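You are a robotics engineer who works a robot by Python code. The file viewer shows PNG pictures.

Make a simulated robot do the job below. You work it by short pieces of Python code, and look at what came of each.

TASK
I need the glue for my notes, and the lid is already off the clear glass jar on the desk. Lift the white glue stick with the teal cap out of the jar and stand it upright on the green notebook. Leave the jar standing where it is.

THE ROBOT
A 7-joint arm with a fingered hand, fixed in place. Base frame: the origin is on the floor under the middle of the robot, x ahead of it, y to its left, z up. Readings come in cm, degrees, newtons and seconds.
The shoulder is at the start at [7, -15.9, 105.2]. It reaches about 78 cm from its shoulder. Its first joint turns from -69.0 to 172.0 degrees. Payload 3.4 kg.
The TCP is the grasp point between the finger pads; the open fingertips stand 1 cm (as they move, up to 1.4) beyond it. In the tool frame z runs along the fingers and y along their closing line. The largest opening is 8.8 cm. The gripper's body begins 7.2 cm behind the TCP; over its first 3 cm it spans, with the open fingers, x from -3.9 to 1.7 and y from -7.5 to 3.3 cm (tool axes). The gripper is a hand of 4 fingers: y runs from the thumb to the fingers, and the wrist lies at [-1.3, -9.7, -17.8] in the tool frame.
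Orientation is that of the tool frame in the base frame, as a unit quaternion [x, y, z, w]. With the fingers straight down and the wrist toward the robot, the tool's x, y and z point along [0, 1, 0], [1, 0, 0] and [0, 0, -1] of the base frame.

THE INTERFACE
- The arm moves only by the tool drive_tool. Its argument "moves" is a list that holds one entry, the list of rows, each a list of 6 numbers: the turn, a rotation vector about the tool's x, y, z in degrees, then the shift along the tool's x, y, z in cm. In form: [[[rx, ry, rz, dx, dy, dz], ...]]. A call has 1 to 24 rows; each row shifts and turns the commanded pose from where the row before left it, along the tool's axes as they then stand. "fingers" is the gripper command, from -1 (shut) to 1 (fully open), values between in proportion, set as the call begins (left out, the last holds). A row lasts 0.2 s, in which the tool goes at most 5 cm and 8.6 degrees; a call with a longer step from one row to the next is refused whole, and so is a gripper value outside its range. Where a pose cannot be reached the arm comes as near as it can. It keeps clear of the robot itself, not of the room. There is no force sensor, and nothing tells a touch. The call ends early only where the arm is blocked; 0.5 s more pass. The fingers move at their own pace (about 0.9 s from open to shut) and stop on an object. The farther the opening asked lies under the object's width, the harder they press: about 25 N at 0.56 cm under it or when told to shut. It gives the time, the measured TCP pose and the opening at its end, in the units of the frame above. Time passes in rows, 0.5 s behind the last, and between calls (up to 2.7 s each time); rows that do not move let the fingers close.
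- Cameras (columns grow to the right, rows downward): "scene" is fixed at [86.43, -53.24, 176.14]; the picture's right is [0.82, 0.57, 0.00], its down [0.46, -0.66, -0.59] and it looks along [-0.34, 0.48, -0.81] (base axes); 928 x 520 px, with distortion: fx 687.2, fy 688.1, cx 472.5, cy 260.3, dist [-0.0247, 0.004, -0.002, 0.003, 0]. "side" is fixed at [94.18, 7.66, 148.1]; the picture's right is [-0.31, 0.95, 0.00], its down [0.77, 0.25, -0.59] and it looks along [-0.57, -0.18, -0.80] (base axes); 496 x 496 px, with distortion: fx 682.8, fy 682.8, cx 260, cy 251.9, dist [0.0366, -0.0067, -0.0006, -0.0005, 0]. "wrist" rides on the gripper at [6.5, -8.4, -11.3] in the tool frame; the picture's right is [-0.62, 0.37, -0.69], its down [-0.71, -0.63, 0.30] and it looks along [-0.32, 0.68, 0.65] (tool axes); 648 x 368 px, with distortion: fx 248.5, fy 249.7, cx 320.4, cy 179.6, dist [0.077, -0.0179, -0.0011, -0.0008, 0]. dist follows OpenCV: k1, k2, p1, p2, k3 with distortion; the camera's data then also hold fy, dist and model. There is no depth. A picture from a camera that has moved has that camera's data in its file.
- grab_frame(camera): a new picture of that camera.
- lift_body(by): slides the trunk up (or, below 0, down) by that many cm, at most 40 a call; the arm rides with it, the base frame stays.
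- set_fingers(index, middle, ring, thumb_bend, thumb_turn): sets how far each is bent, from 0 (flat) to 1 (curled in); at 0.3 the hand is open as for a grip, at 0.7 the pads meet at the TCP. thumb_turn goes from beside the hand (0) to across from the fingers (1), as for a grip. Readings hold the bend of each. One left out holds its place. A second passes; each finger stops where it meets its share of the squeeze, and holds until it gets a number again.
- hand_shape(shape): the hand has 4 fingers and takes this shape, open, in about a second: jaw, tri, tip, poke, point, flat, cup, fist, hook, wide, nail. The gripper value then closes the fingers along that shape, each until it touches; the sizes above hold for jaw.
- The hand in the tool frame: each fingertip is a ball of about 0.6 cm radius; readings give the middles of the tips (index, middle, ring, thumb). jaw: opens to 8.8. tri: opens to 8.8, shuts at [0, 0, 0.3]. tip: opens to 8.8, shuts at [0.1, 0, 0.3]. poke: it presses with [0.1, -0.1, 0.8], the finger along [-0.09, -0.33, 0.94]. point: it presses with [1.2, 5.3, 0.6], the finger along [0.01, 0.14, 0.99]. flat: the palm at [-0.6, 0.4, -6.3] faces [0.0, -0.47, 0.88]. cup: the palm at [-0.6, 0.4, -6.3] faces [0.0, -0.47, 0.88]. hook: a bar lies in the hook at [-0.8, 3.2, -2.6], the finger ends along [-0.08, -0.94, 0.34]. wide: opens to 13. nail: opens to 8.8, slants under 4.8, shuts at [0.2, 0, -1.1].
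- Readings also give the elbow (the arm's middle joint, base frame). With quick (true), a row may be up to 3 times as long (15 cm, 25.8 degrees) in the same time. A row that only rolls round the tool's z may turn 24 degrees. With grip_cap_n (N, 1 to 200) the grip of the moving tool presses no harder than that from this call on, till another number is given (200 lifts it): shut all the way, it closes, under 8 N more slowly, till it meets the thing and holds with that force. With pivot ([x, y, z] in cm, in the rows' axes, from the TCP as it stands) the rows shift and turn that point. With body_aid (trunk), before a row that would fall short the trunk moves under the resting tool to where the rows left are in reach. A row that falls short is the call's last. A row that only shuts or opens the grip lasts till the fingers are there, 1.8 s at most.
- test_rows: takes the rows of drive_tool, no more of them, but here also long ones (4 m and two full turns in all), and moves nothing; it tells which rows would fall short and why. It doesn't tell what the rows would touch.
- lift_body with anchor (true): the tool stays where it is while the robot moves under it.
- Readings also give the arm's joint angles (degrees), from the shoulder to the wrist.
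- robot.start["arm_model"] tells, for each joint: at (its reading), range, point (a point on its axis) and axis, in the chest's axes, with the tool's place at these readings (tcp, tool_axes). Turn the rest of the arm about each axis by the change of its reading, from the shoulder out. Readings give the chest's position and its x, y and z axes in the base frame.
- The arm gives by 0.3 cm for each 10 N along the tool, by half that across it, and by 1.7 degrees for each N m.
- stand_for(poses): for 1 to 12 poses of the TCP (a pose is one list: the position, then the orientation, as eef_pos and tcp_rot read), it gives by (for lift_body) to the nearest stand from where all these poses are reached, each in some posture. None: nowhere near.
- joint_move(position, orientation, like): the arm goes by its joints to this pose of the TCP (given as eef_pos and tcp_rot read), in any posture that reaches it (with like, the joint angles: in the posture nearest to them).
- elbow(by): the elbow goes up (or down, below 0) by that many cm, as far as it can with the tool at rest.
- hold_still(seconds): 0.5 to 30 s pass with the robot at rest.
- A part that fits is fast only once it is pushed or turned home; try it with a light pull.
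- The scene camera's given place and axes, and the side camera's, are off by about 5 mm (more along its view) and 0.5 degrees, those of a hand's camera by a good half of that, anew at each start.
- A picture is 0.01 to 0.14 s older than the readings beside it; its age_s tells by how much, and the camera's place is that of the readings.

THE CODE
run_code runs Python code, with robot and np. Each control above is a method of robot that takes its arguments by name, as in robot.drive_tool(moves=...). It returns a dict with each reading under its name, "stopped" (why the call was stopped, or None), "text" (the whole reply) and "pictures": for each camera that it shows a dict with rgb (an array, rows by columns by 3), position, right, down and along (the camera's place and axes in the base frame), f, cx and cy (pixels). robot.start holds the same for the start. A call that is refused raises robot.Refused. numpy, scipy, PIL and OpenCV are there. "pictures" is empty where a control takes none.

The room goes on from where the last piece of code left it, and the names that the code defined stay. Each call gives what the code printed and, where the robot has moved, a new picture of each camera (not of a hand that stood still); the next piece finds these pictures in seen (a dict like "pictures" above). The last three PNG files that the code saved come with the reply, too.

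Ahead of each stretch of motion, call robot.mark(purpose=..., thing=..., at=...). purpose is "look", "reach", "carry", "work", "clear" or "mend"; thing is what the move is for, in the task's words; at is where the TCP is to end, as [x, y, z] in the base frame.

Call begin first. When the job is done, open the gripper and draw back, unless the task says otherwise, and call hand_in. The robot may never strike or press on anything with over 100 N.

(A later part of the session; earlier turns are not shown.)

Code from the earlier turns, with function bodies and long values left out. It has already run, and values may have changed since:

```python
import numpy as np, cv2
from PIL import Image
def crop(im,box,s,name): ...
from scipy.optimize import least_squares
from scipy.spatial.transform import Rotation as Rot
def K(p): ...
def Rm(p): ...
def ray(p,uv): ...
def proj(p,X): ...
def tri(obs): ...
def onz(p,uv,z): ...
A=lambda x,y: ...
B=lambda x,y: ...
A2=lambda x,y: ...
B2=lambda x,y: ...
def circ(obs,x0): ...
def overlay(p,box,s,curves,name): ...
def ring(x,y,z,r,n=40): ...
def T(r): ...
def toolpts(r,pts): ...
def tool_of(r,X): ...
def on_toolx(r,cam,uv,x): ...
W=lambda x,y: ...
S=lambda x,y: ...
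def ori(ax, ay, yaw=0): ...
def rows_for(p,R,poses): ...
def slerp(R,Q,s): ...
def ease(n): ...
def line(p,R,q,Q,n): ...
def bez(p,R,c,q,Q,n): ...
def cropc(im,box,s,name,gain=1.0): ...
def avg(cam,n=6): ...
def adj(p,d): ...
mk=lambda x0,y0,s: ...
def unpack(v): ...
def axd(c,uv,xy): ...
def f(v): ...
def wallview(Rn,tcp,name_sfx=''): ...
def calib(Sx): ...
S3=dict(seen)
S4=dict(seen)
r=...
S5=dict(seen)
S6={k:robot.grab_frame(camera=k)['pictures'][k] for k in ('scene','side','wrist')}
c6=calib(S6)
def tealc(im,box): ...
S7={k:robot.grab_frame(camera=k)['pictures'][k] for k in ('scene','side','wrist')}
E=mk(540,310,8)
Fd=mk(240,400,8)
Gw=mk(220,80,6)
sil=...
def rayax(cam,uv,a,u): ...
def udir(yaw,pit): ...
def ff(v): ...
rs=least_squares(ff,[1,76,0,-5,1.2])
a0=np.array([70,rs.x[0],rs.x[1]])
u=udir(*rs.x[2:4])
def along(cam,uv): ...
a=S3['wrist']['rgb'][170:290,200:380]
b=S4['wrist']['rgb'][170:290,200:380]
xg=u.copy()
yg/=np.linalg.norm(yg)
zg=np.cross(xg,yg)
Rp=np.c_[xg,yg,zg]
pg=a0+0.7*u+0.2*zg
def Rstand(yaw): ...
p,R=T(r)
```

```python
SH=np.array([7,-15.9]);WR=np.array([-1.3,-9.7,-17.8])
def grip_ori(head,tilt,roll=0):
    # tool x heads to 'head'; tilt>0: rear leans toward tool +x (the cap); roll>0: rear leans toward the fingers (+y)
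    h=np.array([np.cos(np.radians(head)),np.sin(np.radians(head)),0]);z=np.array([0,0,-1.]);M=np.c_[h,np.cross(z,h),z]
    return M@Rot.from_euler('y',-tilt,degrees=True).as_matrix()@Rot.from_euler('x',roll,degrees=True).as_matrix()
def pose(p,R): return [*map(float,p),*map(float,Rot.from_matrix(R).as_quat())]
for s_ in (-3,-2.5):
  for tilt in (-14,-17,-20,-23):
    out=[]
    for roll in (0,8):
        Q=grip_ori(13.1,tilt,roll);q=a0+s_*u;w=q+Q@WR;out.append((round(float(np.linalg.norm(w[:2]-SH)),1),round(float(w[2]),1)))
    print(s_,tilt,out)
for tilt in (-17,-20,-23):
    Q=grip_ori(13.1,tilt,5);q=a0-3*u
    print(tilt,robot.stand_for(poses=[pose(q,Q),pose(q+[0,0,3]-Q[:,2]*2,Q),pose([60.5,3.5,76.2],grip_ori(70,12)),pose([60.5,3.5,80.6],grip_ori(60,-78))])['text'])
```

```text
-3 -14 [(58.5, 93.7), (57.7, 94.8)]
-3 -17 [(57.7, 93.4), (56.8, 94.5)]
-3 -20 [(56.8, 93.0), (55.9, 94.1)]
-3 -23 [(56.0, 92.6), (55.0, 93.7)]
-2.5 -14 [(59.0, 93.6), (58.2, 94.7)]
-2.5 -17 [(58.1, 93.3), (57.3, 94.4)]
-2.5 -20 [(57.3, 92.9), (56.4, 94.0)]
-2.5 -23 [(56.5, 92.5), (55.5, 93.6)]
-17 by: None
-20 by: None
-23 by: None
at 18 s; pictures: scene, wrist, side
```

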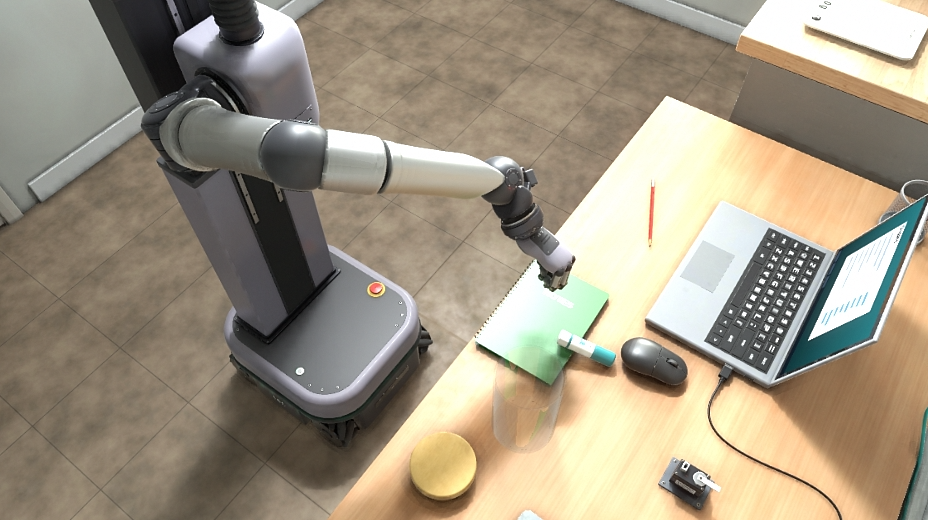

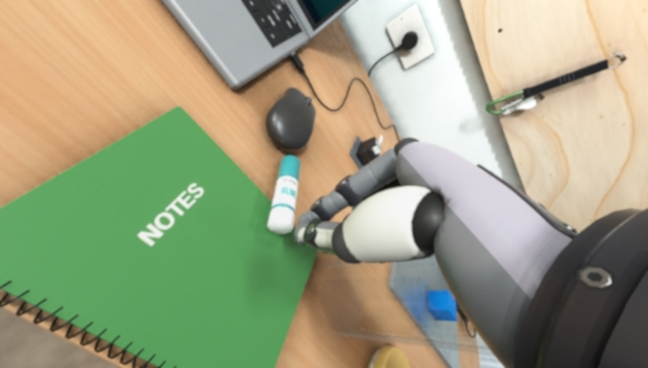

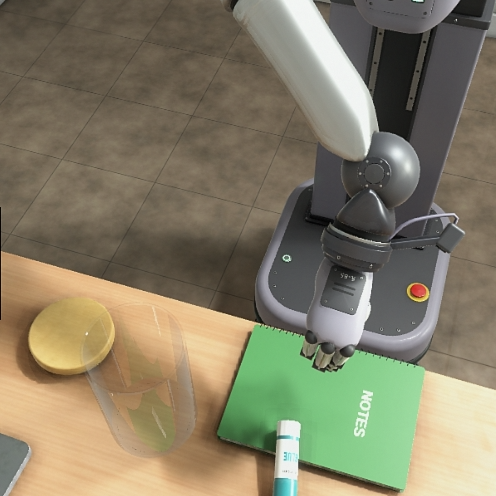

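```python
AM=robot.start['arm_model'];q0=np.array(AM['at']);PT=np.array(AM['point']);AX=np.array(AM['axis']);AX/=np.linalg.norm(AX,axis=1)[:,None];RG=np.array(AM['range'])
def fk(q,ch=105.16):
    M=np.eye(3);t=np.zeros(3);pts=[]
    for i in range(7):
        pts.append(M@PT[i]+t)
        Q=Rot.from_rotvec(AX[i]*np.radians(q[i]-q0[i])).as_matrix();t=M@(PT[i]-Q@PT[i])+t;M=M@Q
    o=np.array([0.05,0,ch]);return M@np.array(AM['tcp'])+t+o,M@np.array(AM['tool_axes']).T,np.array(pts)+o
print(fk(r['joint angles'])[0],r['eef_pos'])
def ik(p,R,qi,ch,w=0.002):
    def e(q):
        a,B_,_=fk(q,ch);return np.r_[a-p,Rot.from_matrix(R.T@B_).as_rotvec(degrees=True)*.3,w*(q-qi)]
    s=least_squares(e,np.clip(qi,RG[:,0]+.1,RG[:,1]-.1),bounds=(RG[:,0],RG[:,1]));return s.x,np.linalg.norm(s.fun[:6])
qn=np.array(r['joint angles'])
for tilt,roll,dh in [(-17,5,0),(-20,5,0),(-23,5,0),(-26,5,0),(-20,5,10),(-17,5,15),(-14,5,20),(-10,0,30)]:
    Q=grip_ori(13.1+dh,tilt,roll);q=a0-3*u
    s,e=ik(q,Q,qn,94);print(tilt,roll,dh,robot.stand_for(poses=[pose(q,Q)])['text'],s.round(0),round(e,2))
for nm,q,Q in [('pick2',[60.5,3.5,76.2],grip_ori(70,12)),('stand60',[60.5,3.5,80.6],grip_ori(60,-78)),('stand40',[60.5,3.5,80.6],grip_ori(40,-78))]:
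    s,e=ik(np.array(q),Q,qn,94);print(nm,robot.stand_for(poses=[pose(q,Q)])['text'],s.round(0),round(e,2),Q.round(2).tolist())
```

```text
[60.77608791  4.21431152 85.45796696] [60.84, 3.99, 85.36]
-17 5 0 by: None [ 98. -14.  55.  25.  91.  82. -59.] 0.01
-20 5 0 by: None [102. -11.  53.  36.  91.  79. -51.] 0.0
-23 5 0 by: None [104.  -8.  52.  43.  90.  76. -45.] 0.0
-26 5 0 by: None [106.  -7.  51.  48.  88.  74. -40.] 0.0
-20 5 10 by: None [105.  -5.  53.  47.  90.  72. -54.] 0.0
-17 5 15 by: None [105.  -5.  53.  46.  91.  71. -62.] 0.0
-14 5 20 by: None [104.  -5.  54.  44.  92.  71. -69.] 0.0
-10 0 30 by: None [105.  -5.  53.  47.  89.  69. -76.] 0.0
pick2 by: -10.0 [112.  -4.  52.  63.  90.  72. -98.] 0.0 [[0.33, 0.94, -0.07], [0.92, -0.34, -0.2], [-0.21, 0.0, -0.98]]
stand60 by: 0.0 [ 63.  41. 102. 106.  -7.  42. -18.] 0.0 [[0.1, 0.87, 0.49], [0.18, -0.5, 0.85], [0.98, 0.0, -0.21]]
stand40 by: 0.0 [ 87.  30.  73. 107.  -3.  74.   7.] 0.0 [[0.16, 0.64, 0.75], [0.13, -0.77, 0.63], [0.98, 0.0, -0.21]]
at 18 s; pictures: scene, wrist, side
```

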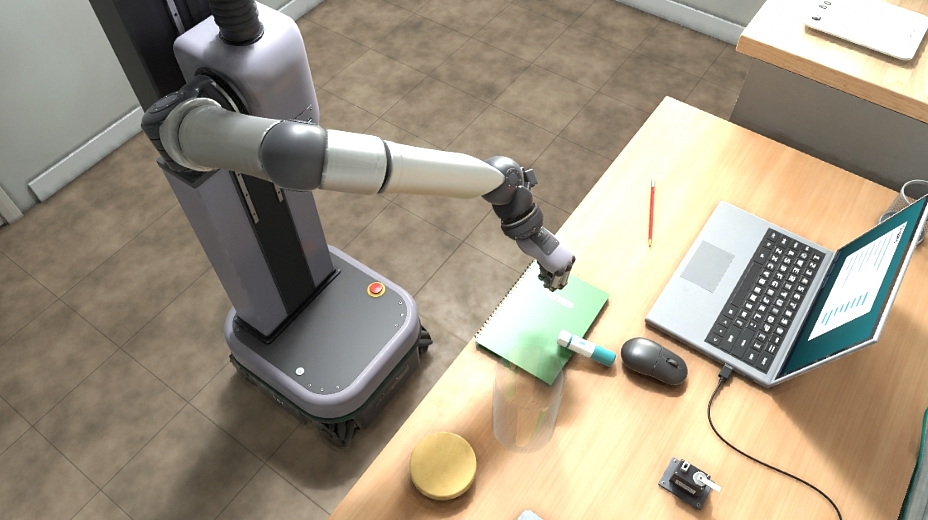

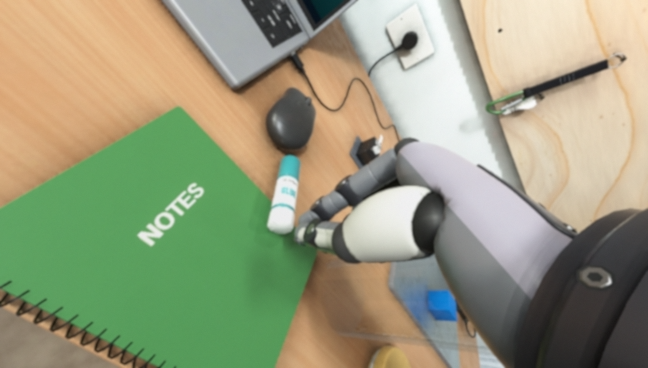

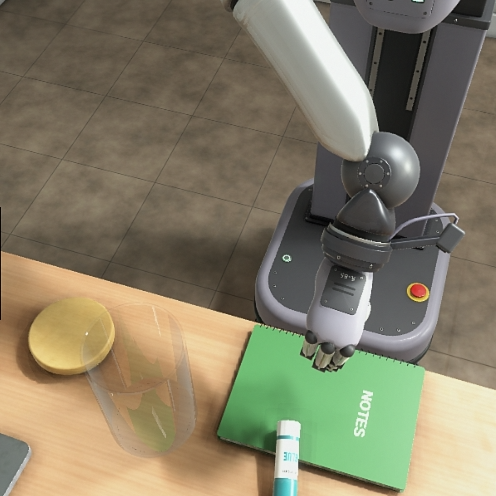

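```python
p,R=T(r);up=np.array([0,0,11.])
for tilt,roll,dh in [(-17,5,0),(-20,5,0),(-23,5,0),(-26,5,0),(-30,5,0),(-35,5,0),(-20,5,15),(-20,5,25),(-10,0,30),(-10,0,45),(0,0,60),(0,0,77)]:
    Q=grip_ori(13.1+dh,tilt,roll);q=a0-3*u;w=q+Q@WR
    t=robot.test_rows(moves=[rows_for(p,R,[(p+up,R)]+line(p+up,R,q+up,Q,10))])
    print(tilt,roll,dh,round(float(np.linalg.norm(w+up-[7,-15.9,105.2])),1),robot.stand_for(poses=[pose(q,Q)])['text'],t['text'].split('\n')[0])
```

```text
-17 5 0 57.1 by: None every row is in reach
-20 5 0 56.2 by: None every row is in reach
-23 5 0 55.4 by: None every row is in reach
-26 5 0 54.5 by: None every row is in reach
-30 5 0 53.5 by: -10.0 every row is in reach
-35 5 0 52.2 by: -10.0 every row is in reach
-20 5 15 54.0 by: -10.0 every row is in reach
-20 5 25 52.8 by: -10.0 every row is in reach
-10 0 30 54.8 by: None every row is in reach
-10 0 45 53.1 by: -10.0 every row is in reach
0 0 60 54.0 by: -10.0 every row is in reach
0 0 77 53.0 by: -10.0 every row is in reach
at 18 s; pictures: scene, wrist, side
```

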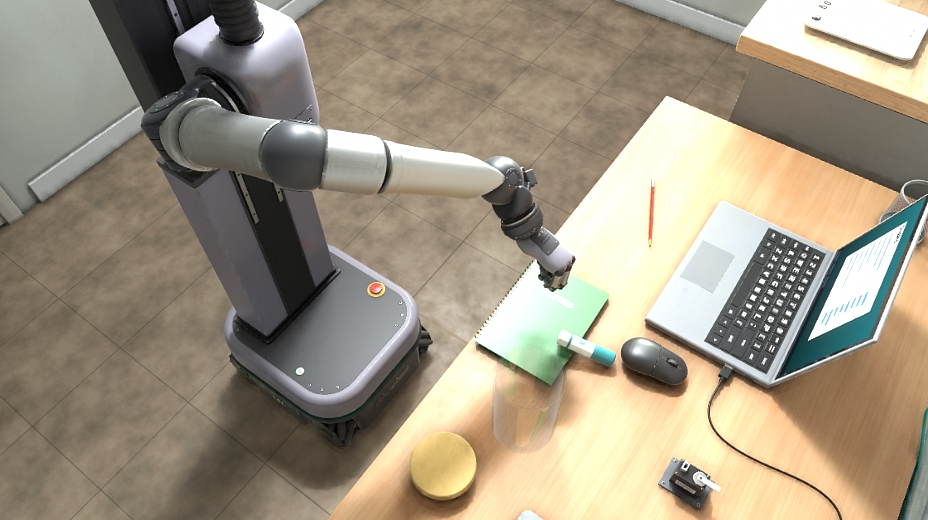

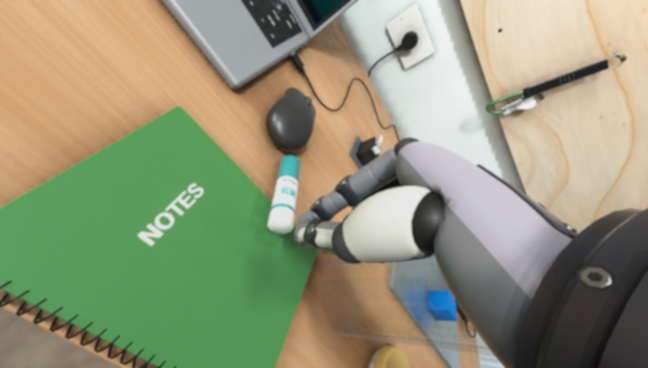

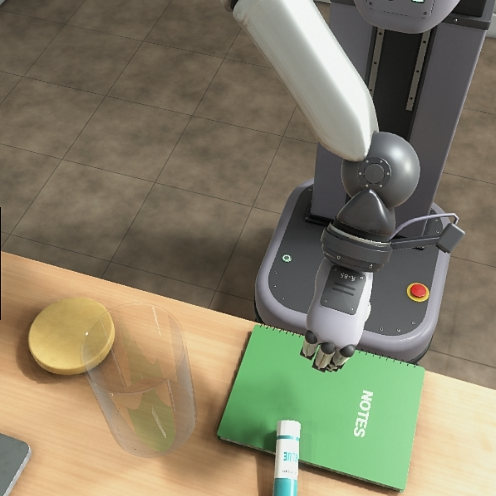

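```python
Q1=grip_ori(16,-20,4);g1=a0-2.9*u
robot.mark(purpose="mend",thing="white glue stick with the teal cap",at=g1.round(2).tolist())
r=robot.hand_shape(shape='tri');print(r['text'])
r=robot.lift_body(by=-11,anchor=True);print(r['text'])
p,R=T(r)
pre1=g1+np.array([-0.5,-0.1,3.0])
rows=rows_for(p,R,bez(p,R,[66,2,84.5],pre1,Q1,15));print(np.round(rows,1))
print(robot.test_rows(moves=[rows+rows_for(pre1,Q1,[(g1,Q1)])])['text'])
```

```text
clock: 19.4
eef_pos: [60.84, 3.99, 85.38]
tcp_rot: [0.707, 0.705, -0.012, 0.051]
grip_width: 8.15
shape: tri
bend: [0.34, 0.33, 0.95, 0.33, 0.98]
fingertips: [[0.71, 4.4, 0.39], [-0.8, 4.69, 0.33], [-2.17, -0.49, -4.69], [-0.01, -4.69, 0.23]]
joint angles: [114.4, 5.1, 49.7, 79.0, 78.0, 51.2, -98.4]
elbow: [33.13, -16.32, 115.43]
trunk travel left (down, up): [-67.5, 16.5]
chest position: [0.07, -0.06, 105.16]
chest axes: [[1.0, 0.0, -0.001], [0.0, 1.0, 0.0005], [0.001, -0.0005, 1.0]]
clock: 21.9
eef_pos: [60.8, 4.04, 85.57]
tcp_rot: [0.707, 0.705, -0.012, 0.051]
grip_width: 8.23
shape: tri
bend: [0.3, 0.3, 0.95, 0.34, 0.98]
fingertips: [[0.76, 4.85, 0.34], [-0.7, 5.03, 0.31], [-2.17, -0.49, -4.69], [0.04, -4.93, 0.13]]
joint angles: [124.0, 7.5, 56.4, 76.4, 90.2, 59.0, -112.0]
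elbow: [31.14, -17.16, 108.68]
trunk travel left (down, up): [-56.5, 27.5]
chest position: [0.07, -0.12, 94.16]
chest axes: [[1.0, 0.0, -0.0009], [0.0, 1.0, 0.0006], [0.0009, -0.0006, 1.0]]
[[-0.1  0.7  2.2 -0.1  0.3  0.1]
 [-0.2  1.   3.3 -0.1  0.4  0.2]
 [-0.2  1.3  4.2 -0.1  0.5  0.2]
 [-0.2  1.5  5.  -0.1  0.6  0.3]
 [-0.3  1.7  5.7 -0.1  0.7  0.4]
 [-0.3  1.9  6.3 -0.   0.7  0.4]
 [-0.3  2.   6.6  0.   0.6  0.5]
 [-0.3  2.   6.7  0.   0.5  0.6]
 [-0.3  2.   6.6  0.   0.4  0.6]
 [-0.3  1.9  6.3  0.   0.3  0.6]
 [-0.3  1.7  5.7 -0.   0.3  0.6]
 [-0.2  1.5  5.  -0.   0.2  0.6]
 [-0.2  1.3  4.2 -0.1  0.1  0.5]
 [-0.2  1.   3.3 -0.1  0.1  0.4]
 [-0.1  0.7  2.2 -0.1  0.1  0.3]]
every row is in reach
fingertips at the last pose, as now bent (base frame): [[69.5, -2.7, 76.2], [68.3, -3.2, 75.7], [63.8, 0.9, 80.3], [65.9, 6.5, 76.8]]
at 22 s; pictures: scene, wrist, side
```

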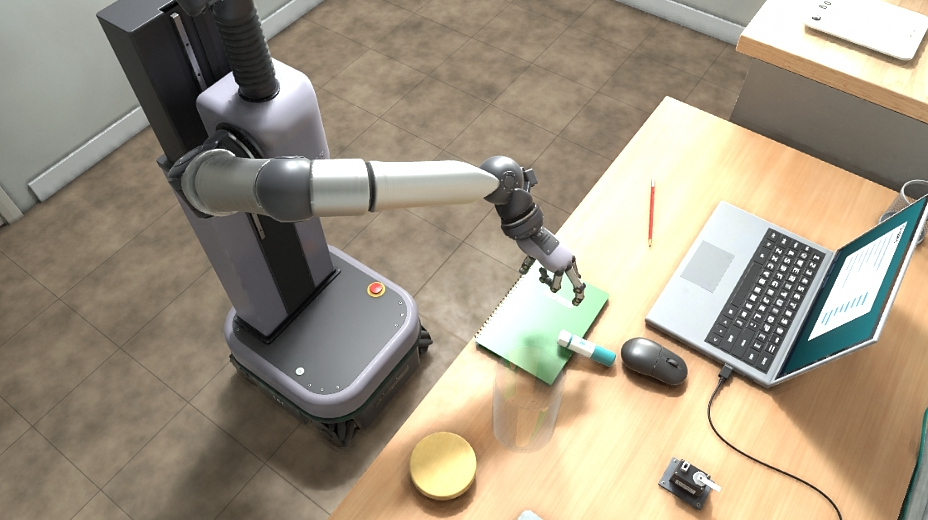

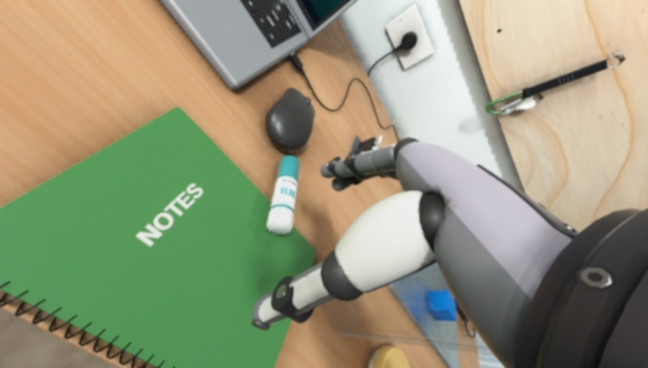

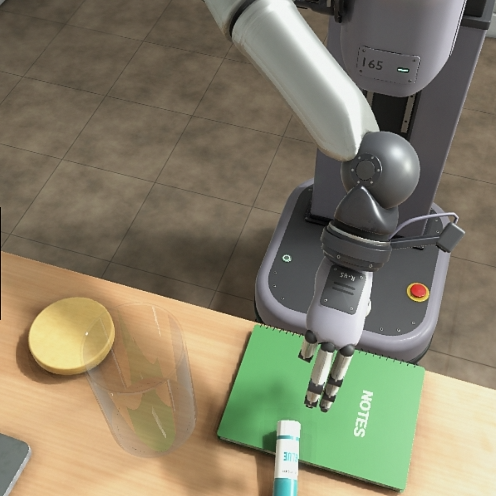

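```python
robot.mark(purpose="mend",thing="white glue stick with the teal cap",at=g1.round(2).tolist())
r=robot.drive_tool(moves=[rows],fingers=0.05);print(r['text'])
S8=dict(seen);c8=calib(S8)
def cyl(a,u,s0,s1,rad=1.25):
    e1=np.cross(u,[0.1,0.2,1]);e1/=np.linalg.norm(e1);e2=np.cross(u,e1);t=np.linspace(0,2*np.pi,24,endpoint=False)
    return np.vstack([a+s*u+rad*(np.outer(np.cos(t),e1)+np.outer(np.sin(t),e2)) for s in (s0,s1)])
tips=toolpts(r,r['fingertips']);print(tips.round(2))
cs=[cyl(a0,u,-5,4.55),tips]
overlay(c8['sc'],(520,270,650,390),7,cs,'a.png');overlay(c8['sd'],(220,340,380,496),6,cs,'b.png');overlay(c8['w'],(60,100,420,368),4,cs,'c.png')
```

```text
clock: 25.4
eef_pos: [66.75, 1.67, 79.54]
tcp_rot: [0.974, 0.144, 0.166, -0.054]
grip_width: 4.66
shape: tri
bend: [0.48, 0.49, 0.95, 0.49, 1.0]
fingertips: [[0.7, 2.89, 0.38], [-0.72, 2.94, 0.3], [-2.17, -0.49, -4.69], [-0.05, -2.94, 0.2]]
joint angles: [107.3, -9.6, 50.1, 41.0, 95.3, 78.3, -52.3]
elbow: [34.0, -9.05, 100.13]
joints allow a turn about the tool's z of: [10.0, -170.0]
trunk travel left (down, up): [-56.5, 27.5]
chest position: [0.08, -0.1, 94.16]
chest axes: [[1.0, 0.0, -0.0011], [0.0, 1.0, 0.0003], [0.0011, -0.0003, 1.0]]
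[[68.36 -0.84 79.25]
 [67.07 -1.27 78.85]
 [63.2   0.85 83.24]
 [65.89  4.49 79.5 ]]
at 25 s; pictures: scene, wrist, side, a.png, b.png, c.png
```

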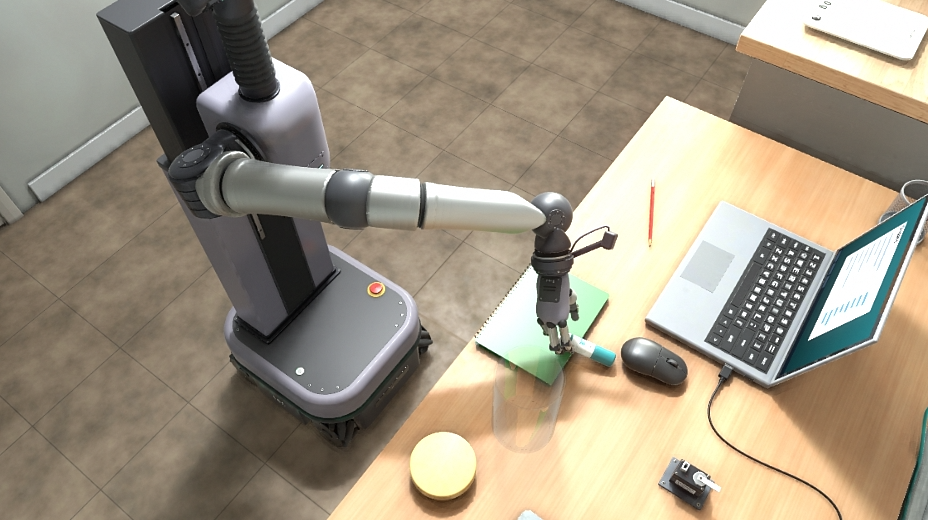

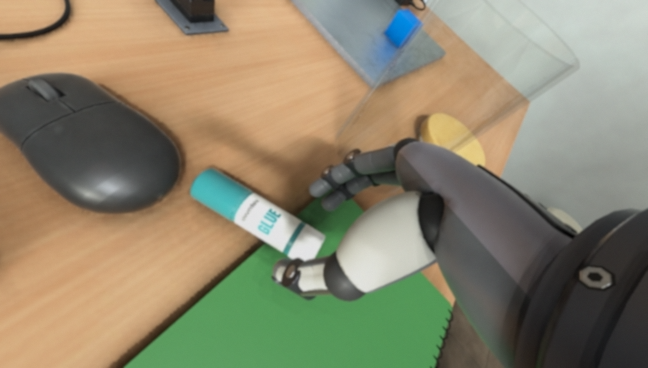

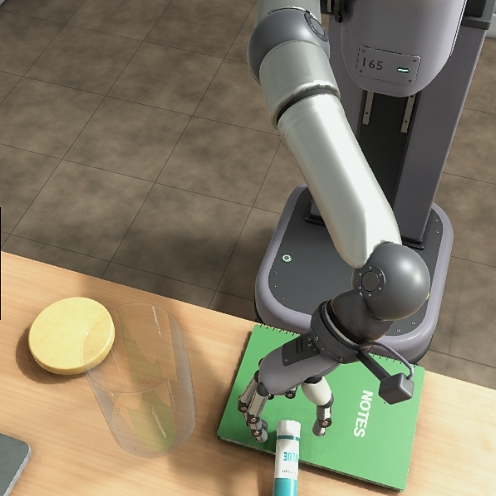

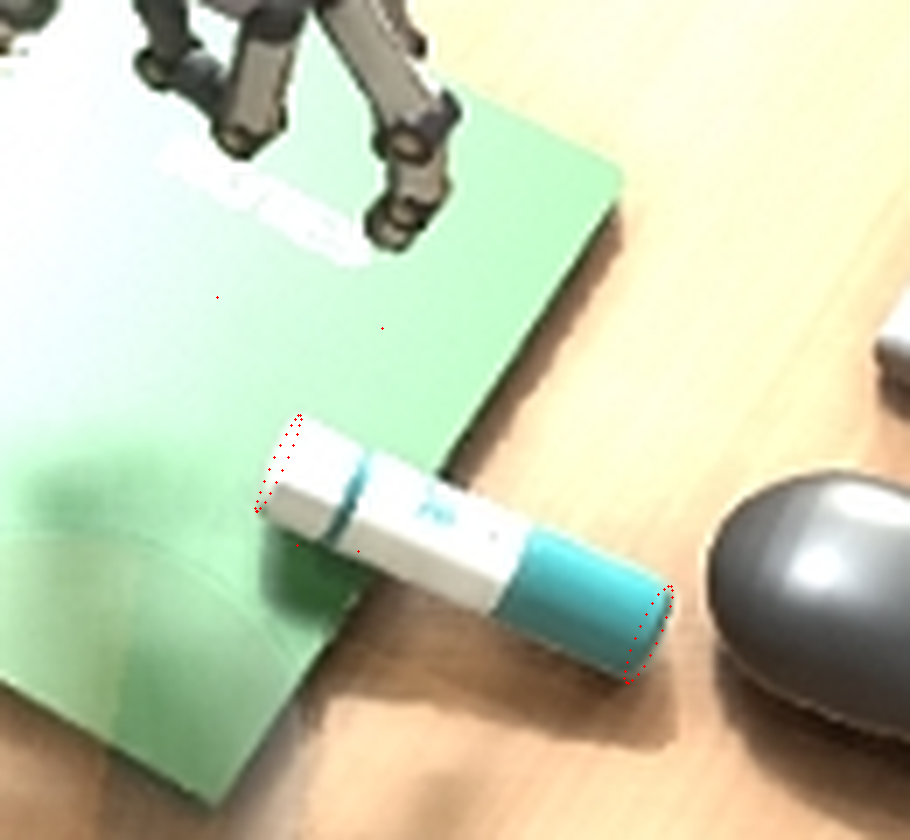

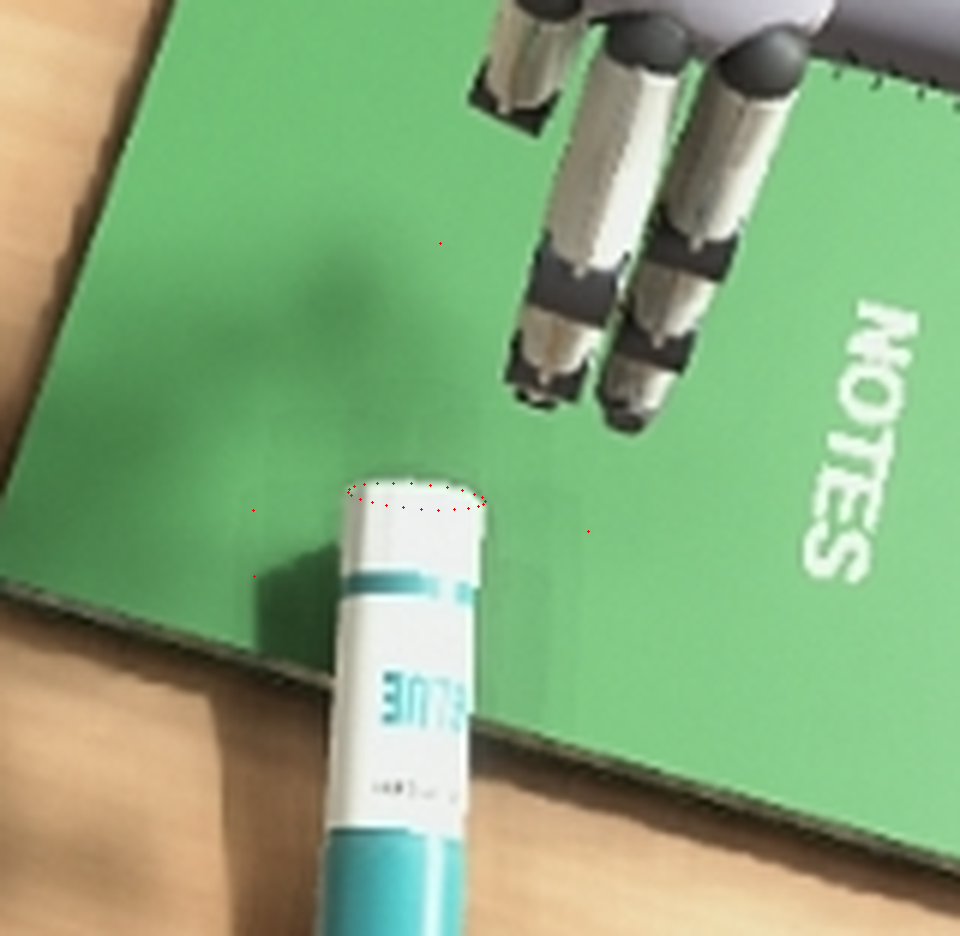

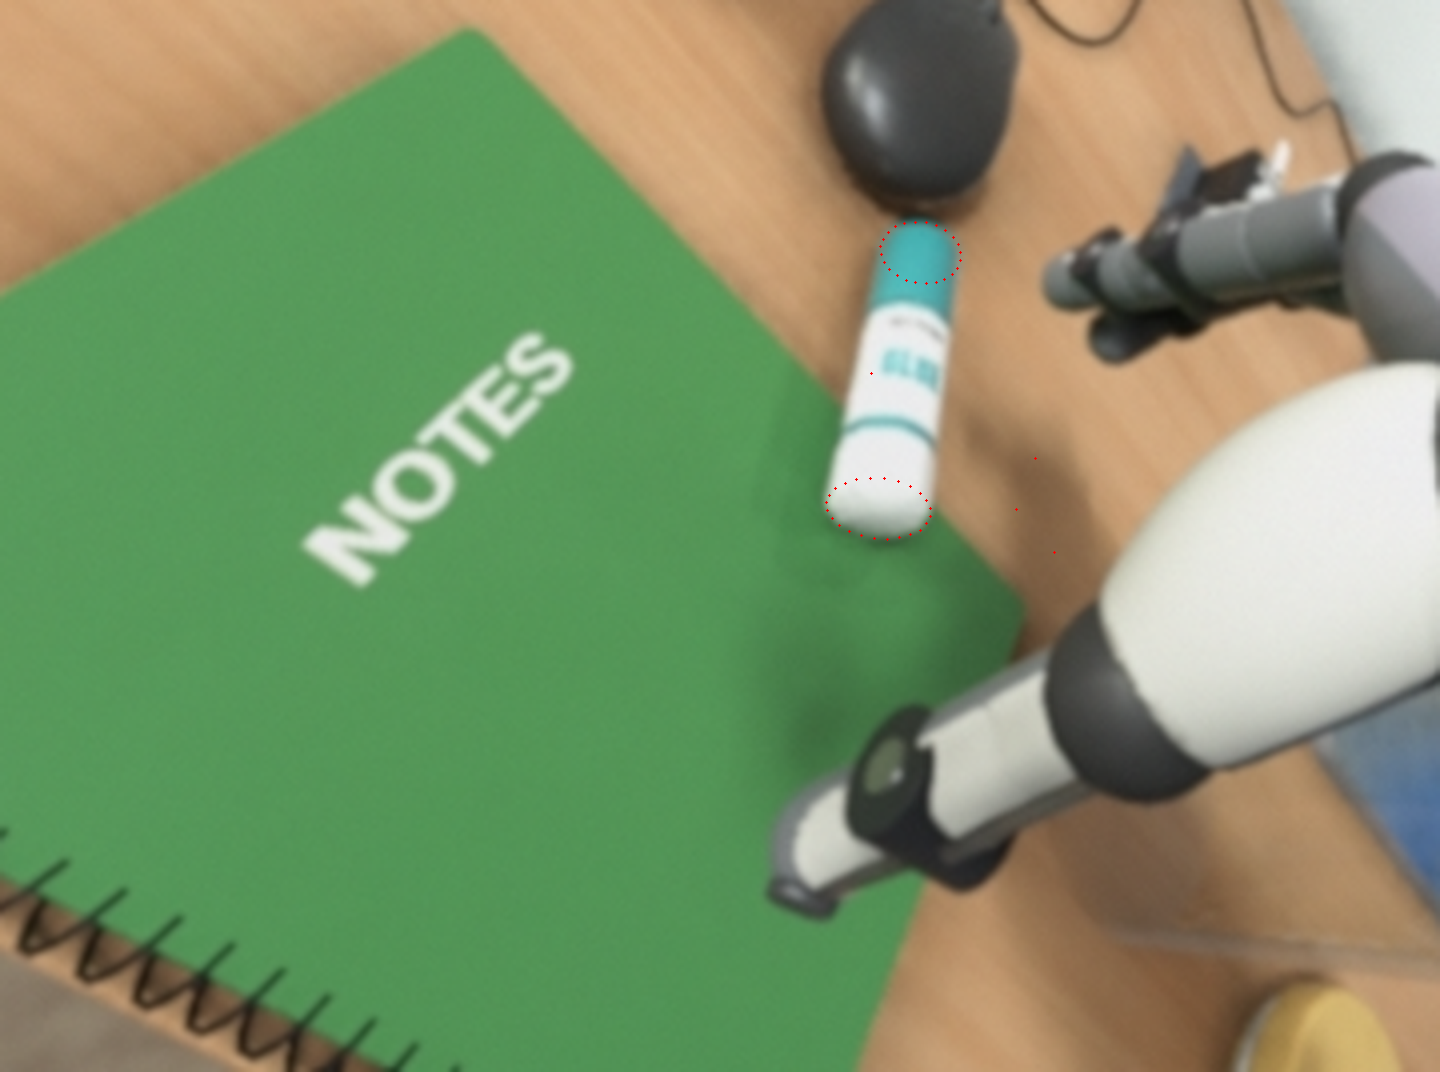

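```python
S8=dict(seen);c8=calib(S8)
overlay(c8['sc'],(520,270,650,390),7,cs,'a.png');overlay(c8['sd'],(220,340,380,496),6,cs,'b.png');overlay(c8['w'],(160,130,400,320),6,cs,'c.png')
```

```text
at 25 s; pictures: a.png, b.png, c.png
```

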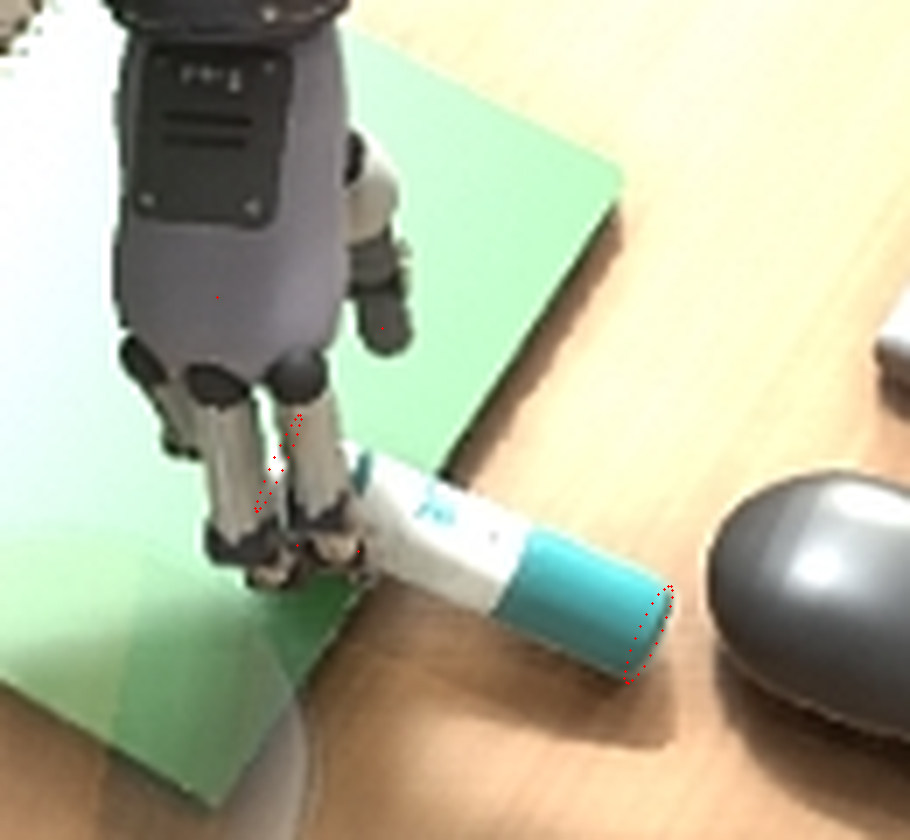

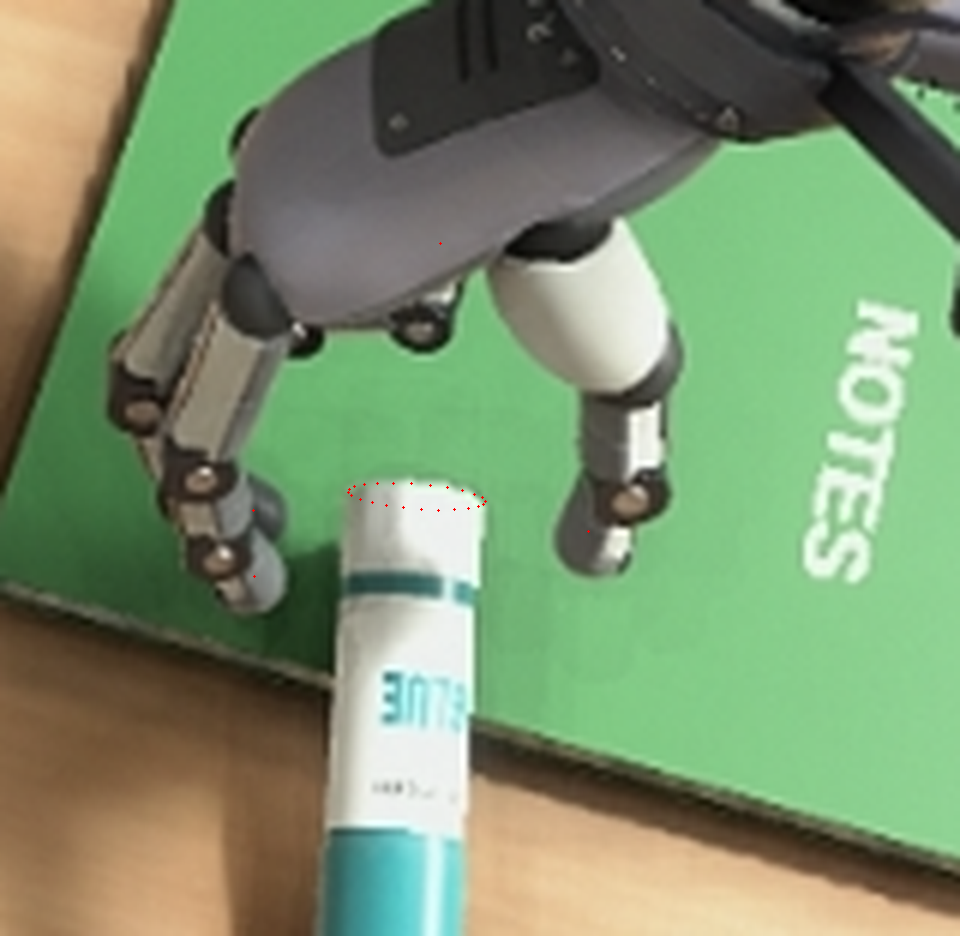

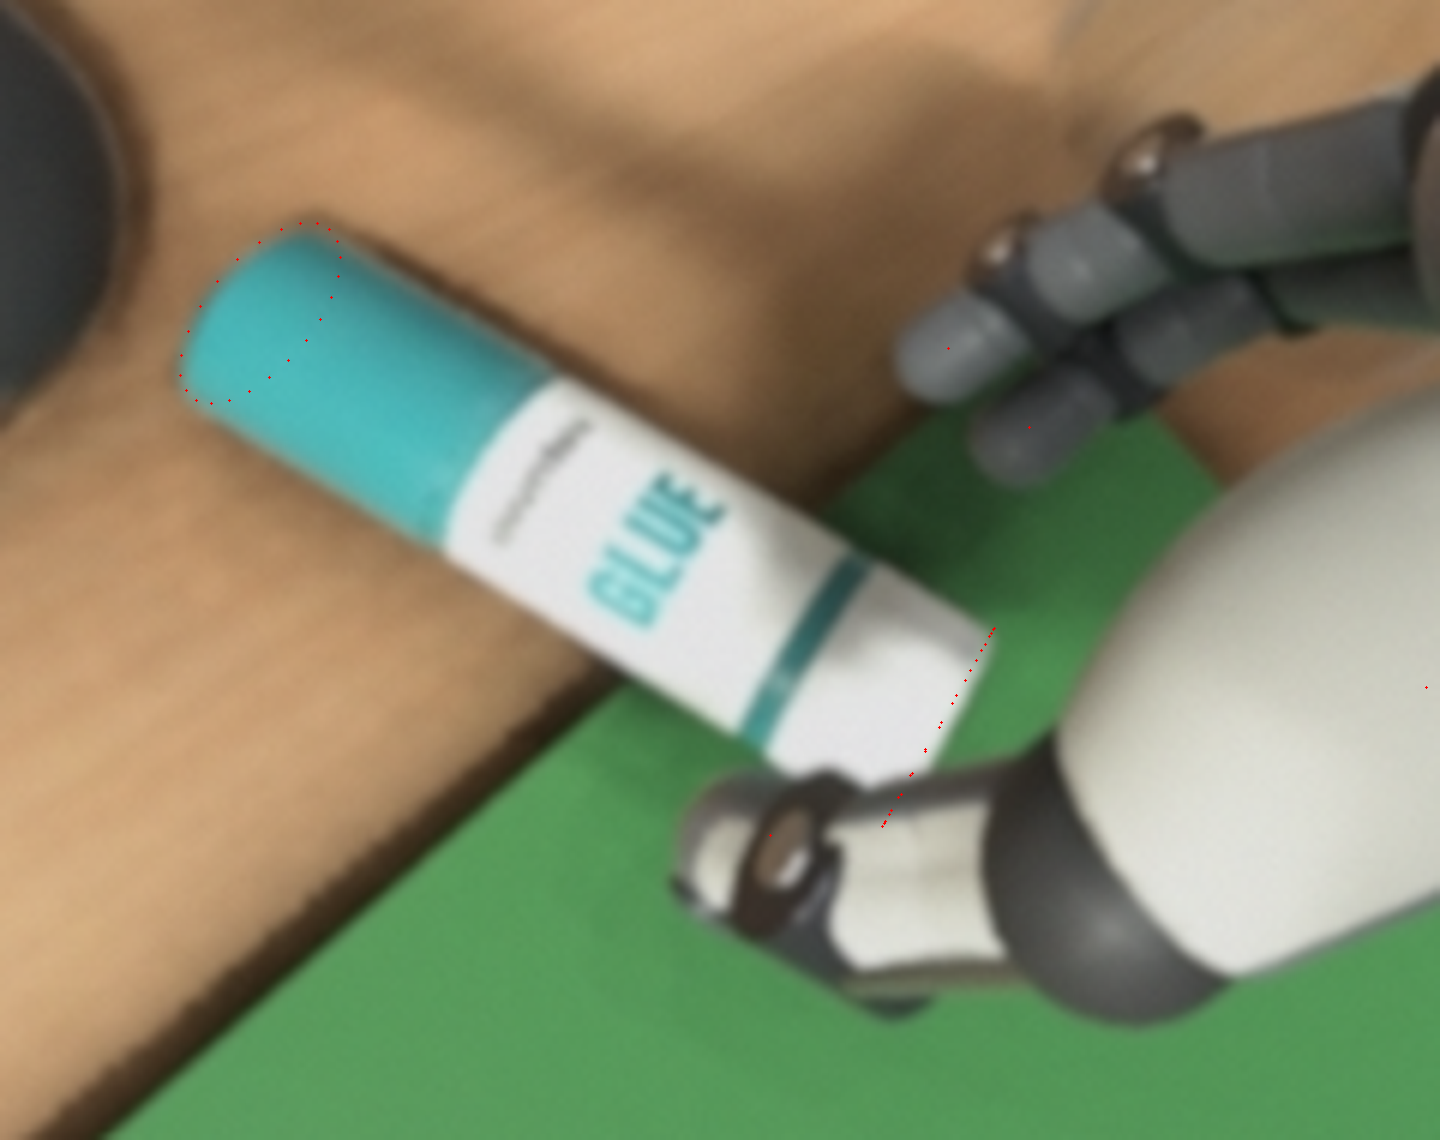

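```python
p,R=T(r)
tgt=g1+np.array([0.05,0,0.05])
robot.mark(purpose="mend",thing="white glue stick with the teal cap",at=tgt.round(2).tolist())
r=robot.drive_tool(moves=[rows_for(p,R,line(p,R,tgt,R,4))]);print(r['text'])
if r['stopped'] is None and np.linalg.norm(np.array(r['eef_pos'])-tgt)<0.45:
    r=robot.drive_tool(moves=[[[0,0,0,0,0,0]]],fingers=-1,grip_cap_n=6);print(r['text'])
print(toolpts(r,r['fingertips']).round(2))
```

```text
clock: 27.2
eef_pos: [67.37, 1.74, 76.72]
tcp_rot: [0.974, 0.144, 0.166, -0.056]
grip_width: 4.64
shape: tri
bend: [0.48, 0.49, 0.95, 0.49, 1.0]
fingertips: [[0.7, 2.89, 0.38], [-0.72, 2.94, 0.3], [-2.17, -0.49, -4.69], [-0.05, -2.94, 0.2]]
joint angles: [102.9, -11.3, 49.0, 36.6, 94.1, 76.4, -52.8]
elbow: [33.51, -8.28, 98.27]
joints allow a turn about the tool's z of: [0.0, -160.0]
trunk travel left (down, up): [-56.5, 27.5]
chest position: [0.06, -0.1, 94.16]
chest axes: [[1.0, 0.0, -0.0008], [0.0, 1.0, 0.0003], [0.0008, -0.0003, 1.0]]
clock: 29.0
eef_pos: [67.41, 1.58, 76.68]
tcp_rot: [0.974, 0.144, 0.166, -0.056]
grip_width: 1.7
shape: tri
bend: [0.61, 0.63, 0.96, 0.6, 1.0]
fingertips: [[0.74, 1.4, 0.45], [-0.73, 1.4, 0.28], [-2.14, -0.41, -4.67], [0.02, -1.76, 0.28]]
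joint angles: [102.9, -11.1, 49.0, 36.9, 94.1, 76.3, -52.7]
elbow: [33.7, -8.42, 98.62]
joints allow a turn about the tool's z of: [0.0, -160.0]
trunk travel left (down, up): [-56.5, 27.5]
chest position: [0.08, -0.1, 94.16]
chest axes: [[1.0, 0.0, -0.0011], [0.0, 1.0, 0.0003], [0.0011, -0.0003, 1.0]]
[[68.64  0.51 76.42]
 [67.26  0.1  76.08]
 [63.92  0.68 80.36]
 [66.99  3.31 76.53]]
at 29 s; pictures: scene, wrist, side
```

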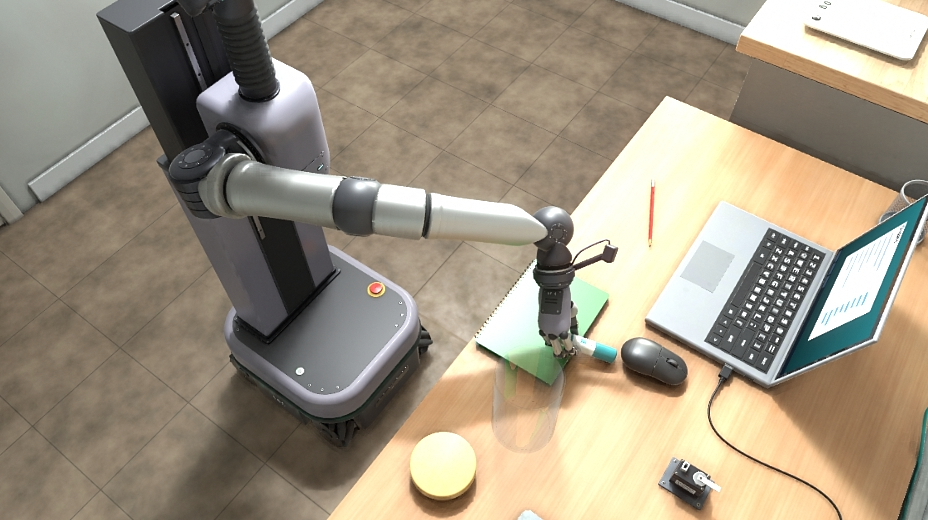

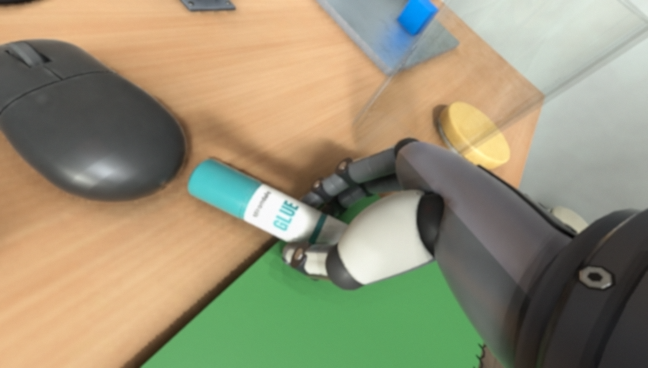

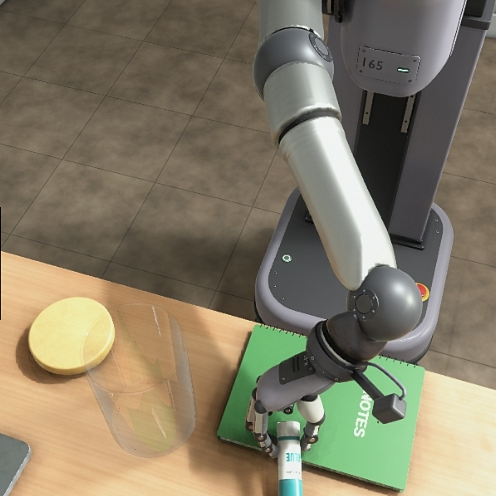

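```python
S9=dict(seen);c9=calib(S9);r9=r
tips=toolpts(r,r['fingertips']);cs=[cyl(a0,u,-5,4.55),tips]
overlay(c9['sc'],(530,300,650,390),8,cs,'a.png');overlay(c9['sd'],(235,385,345,496),8,cs,'b.png');overlay(c9['w'],(160,130,400,320),6,cs,'c.png')
```

```text
at 29 s; pictures: a.png, b.png, c.png
```

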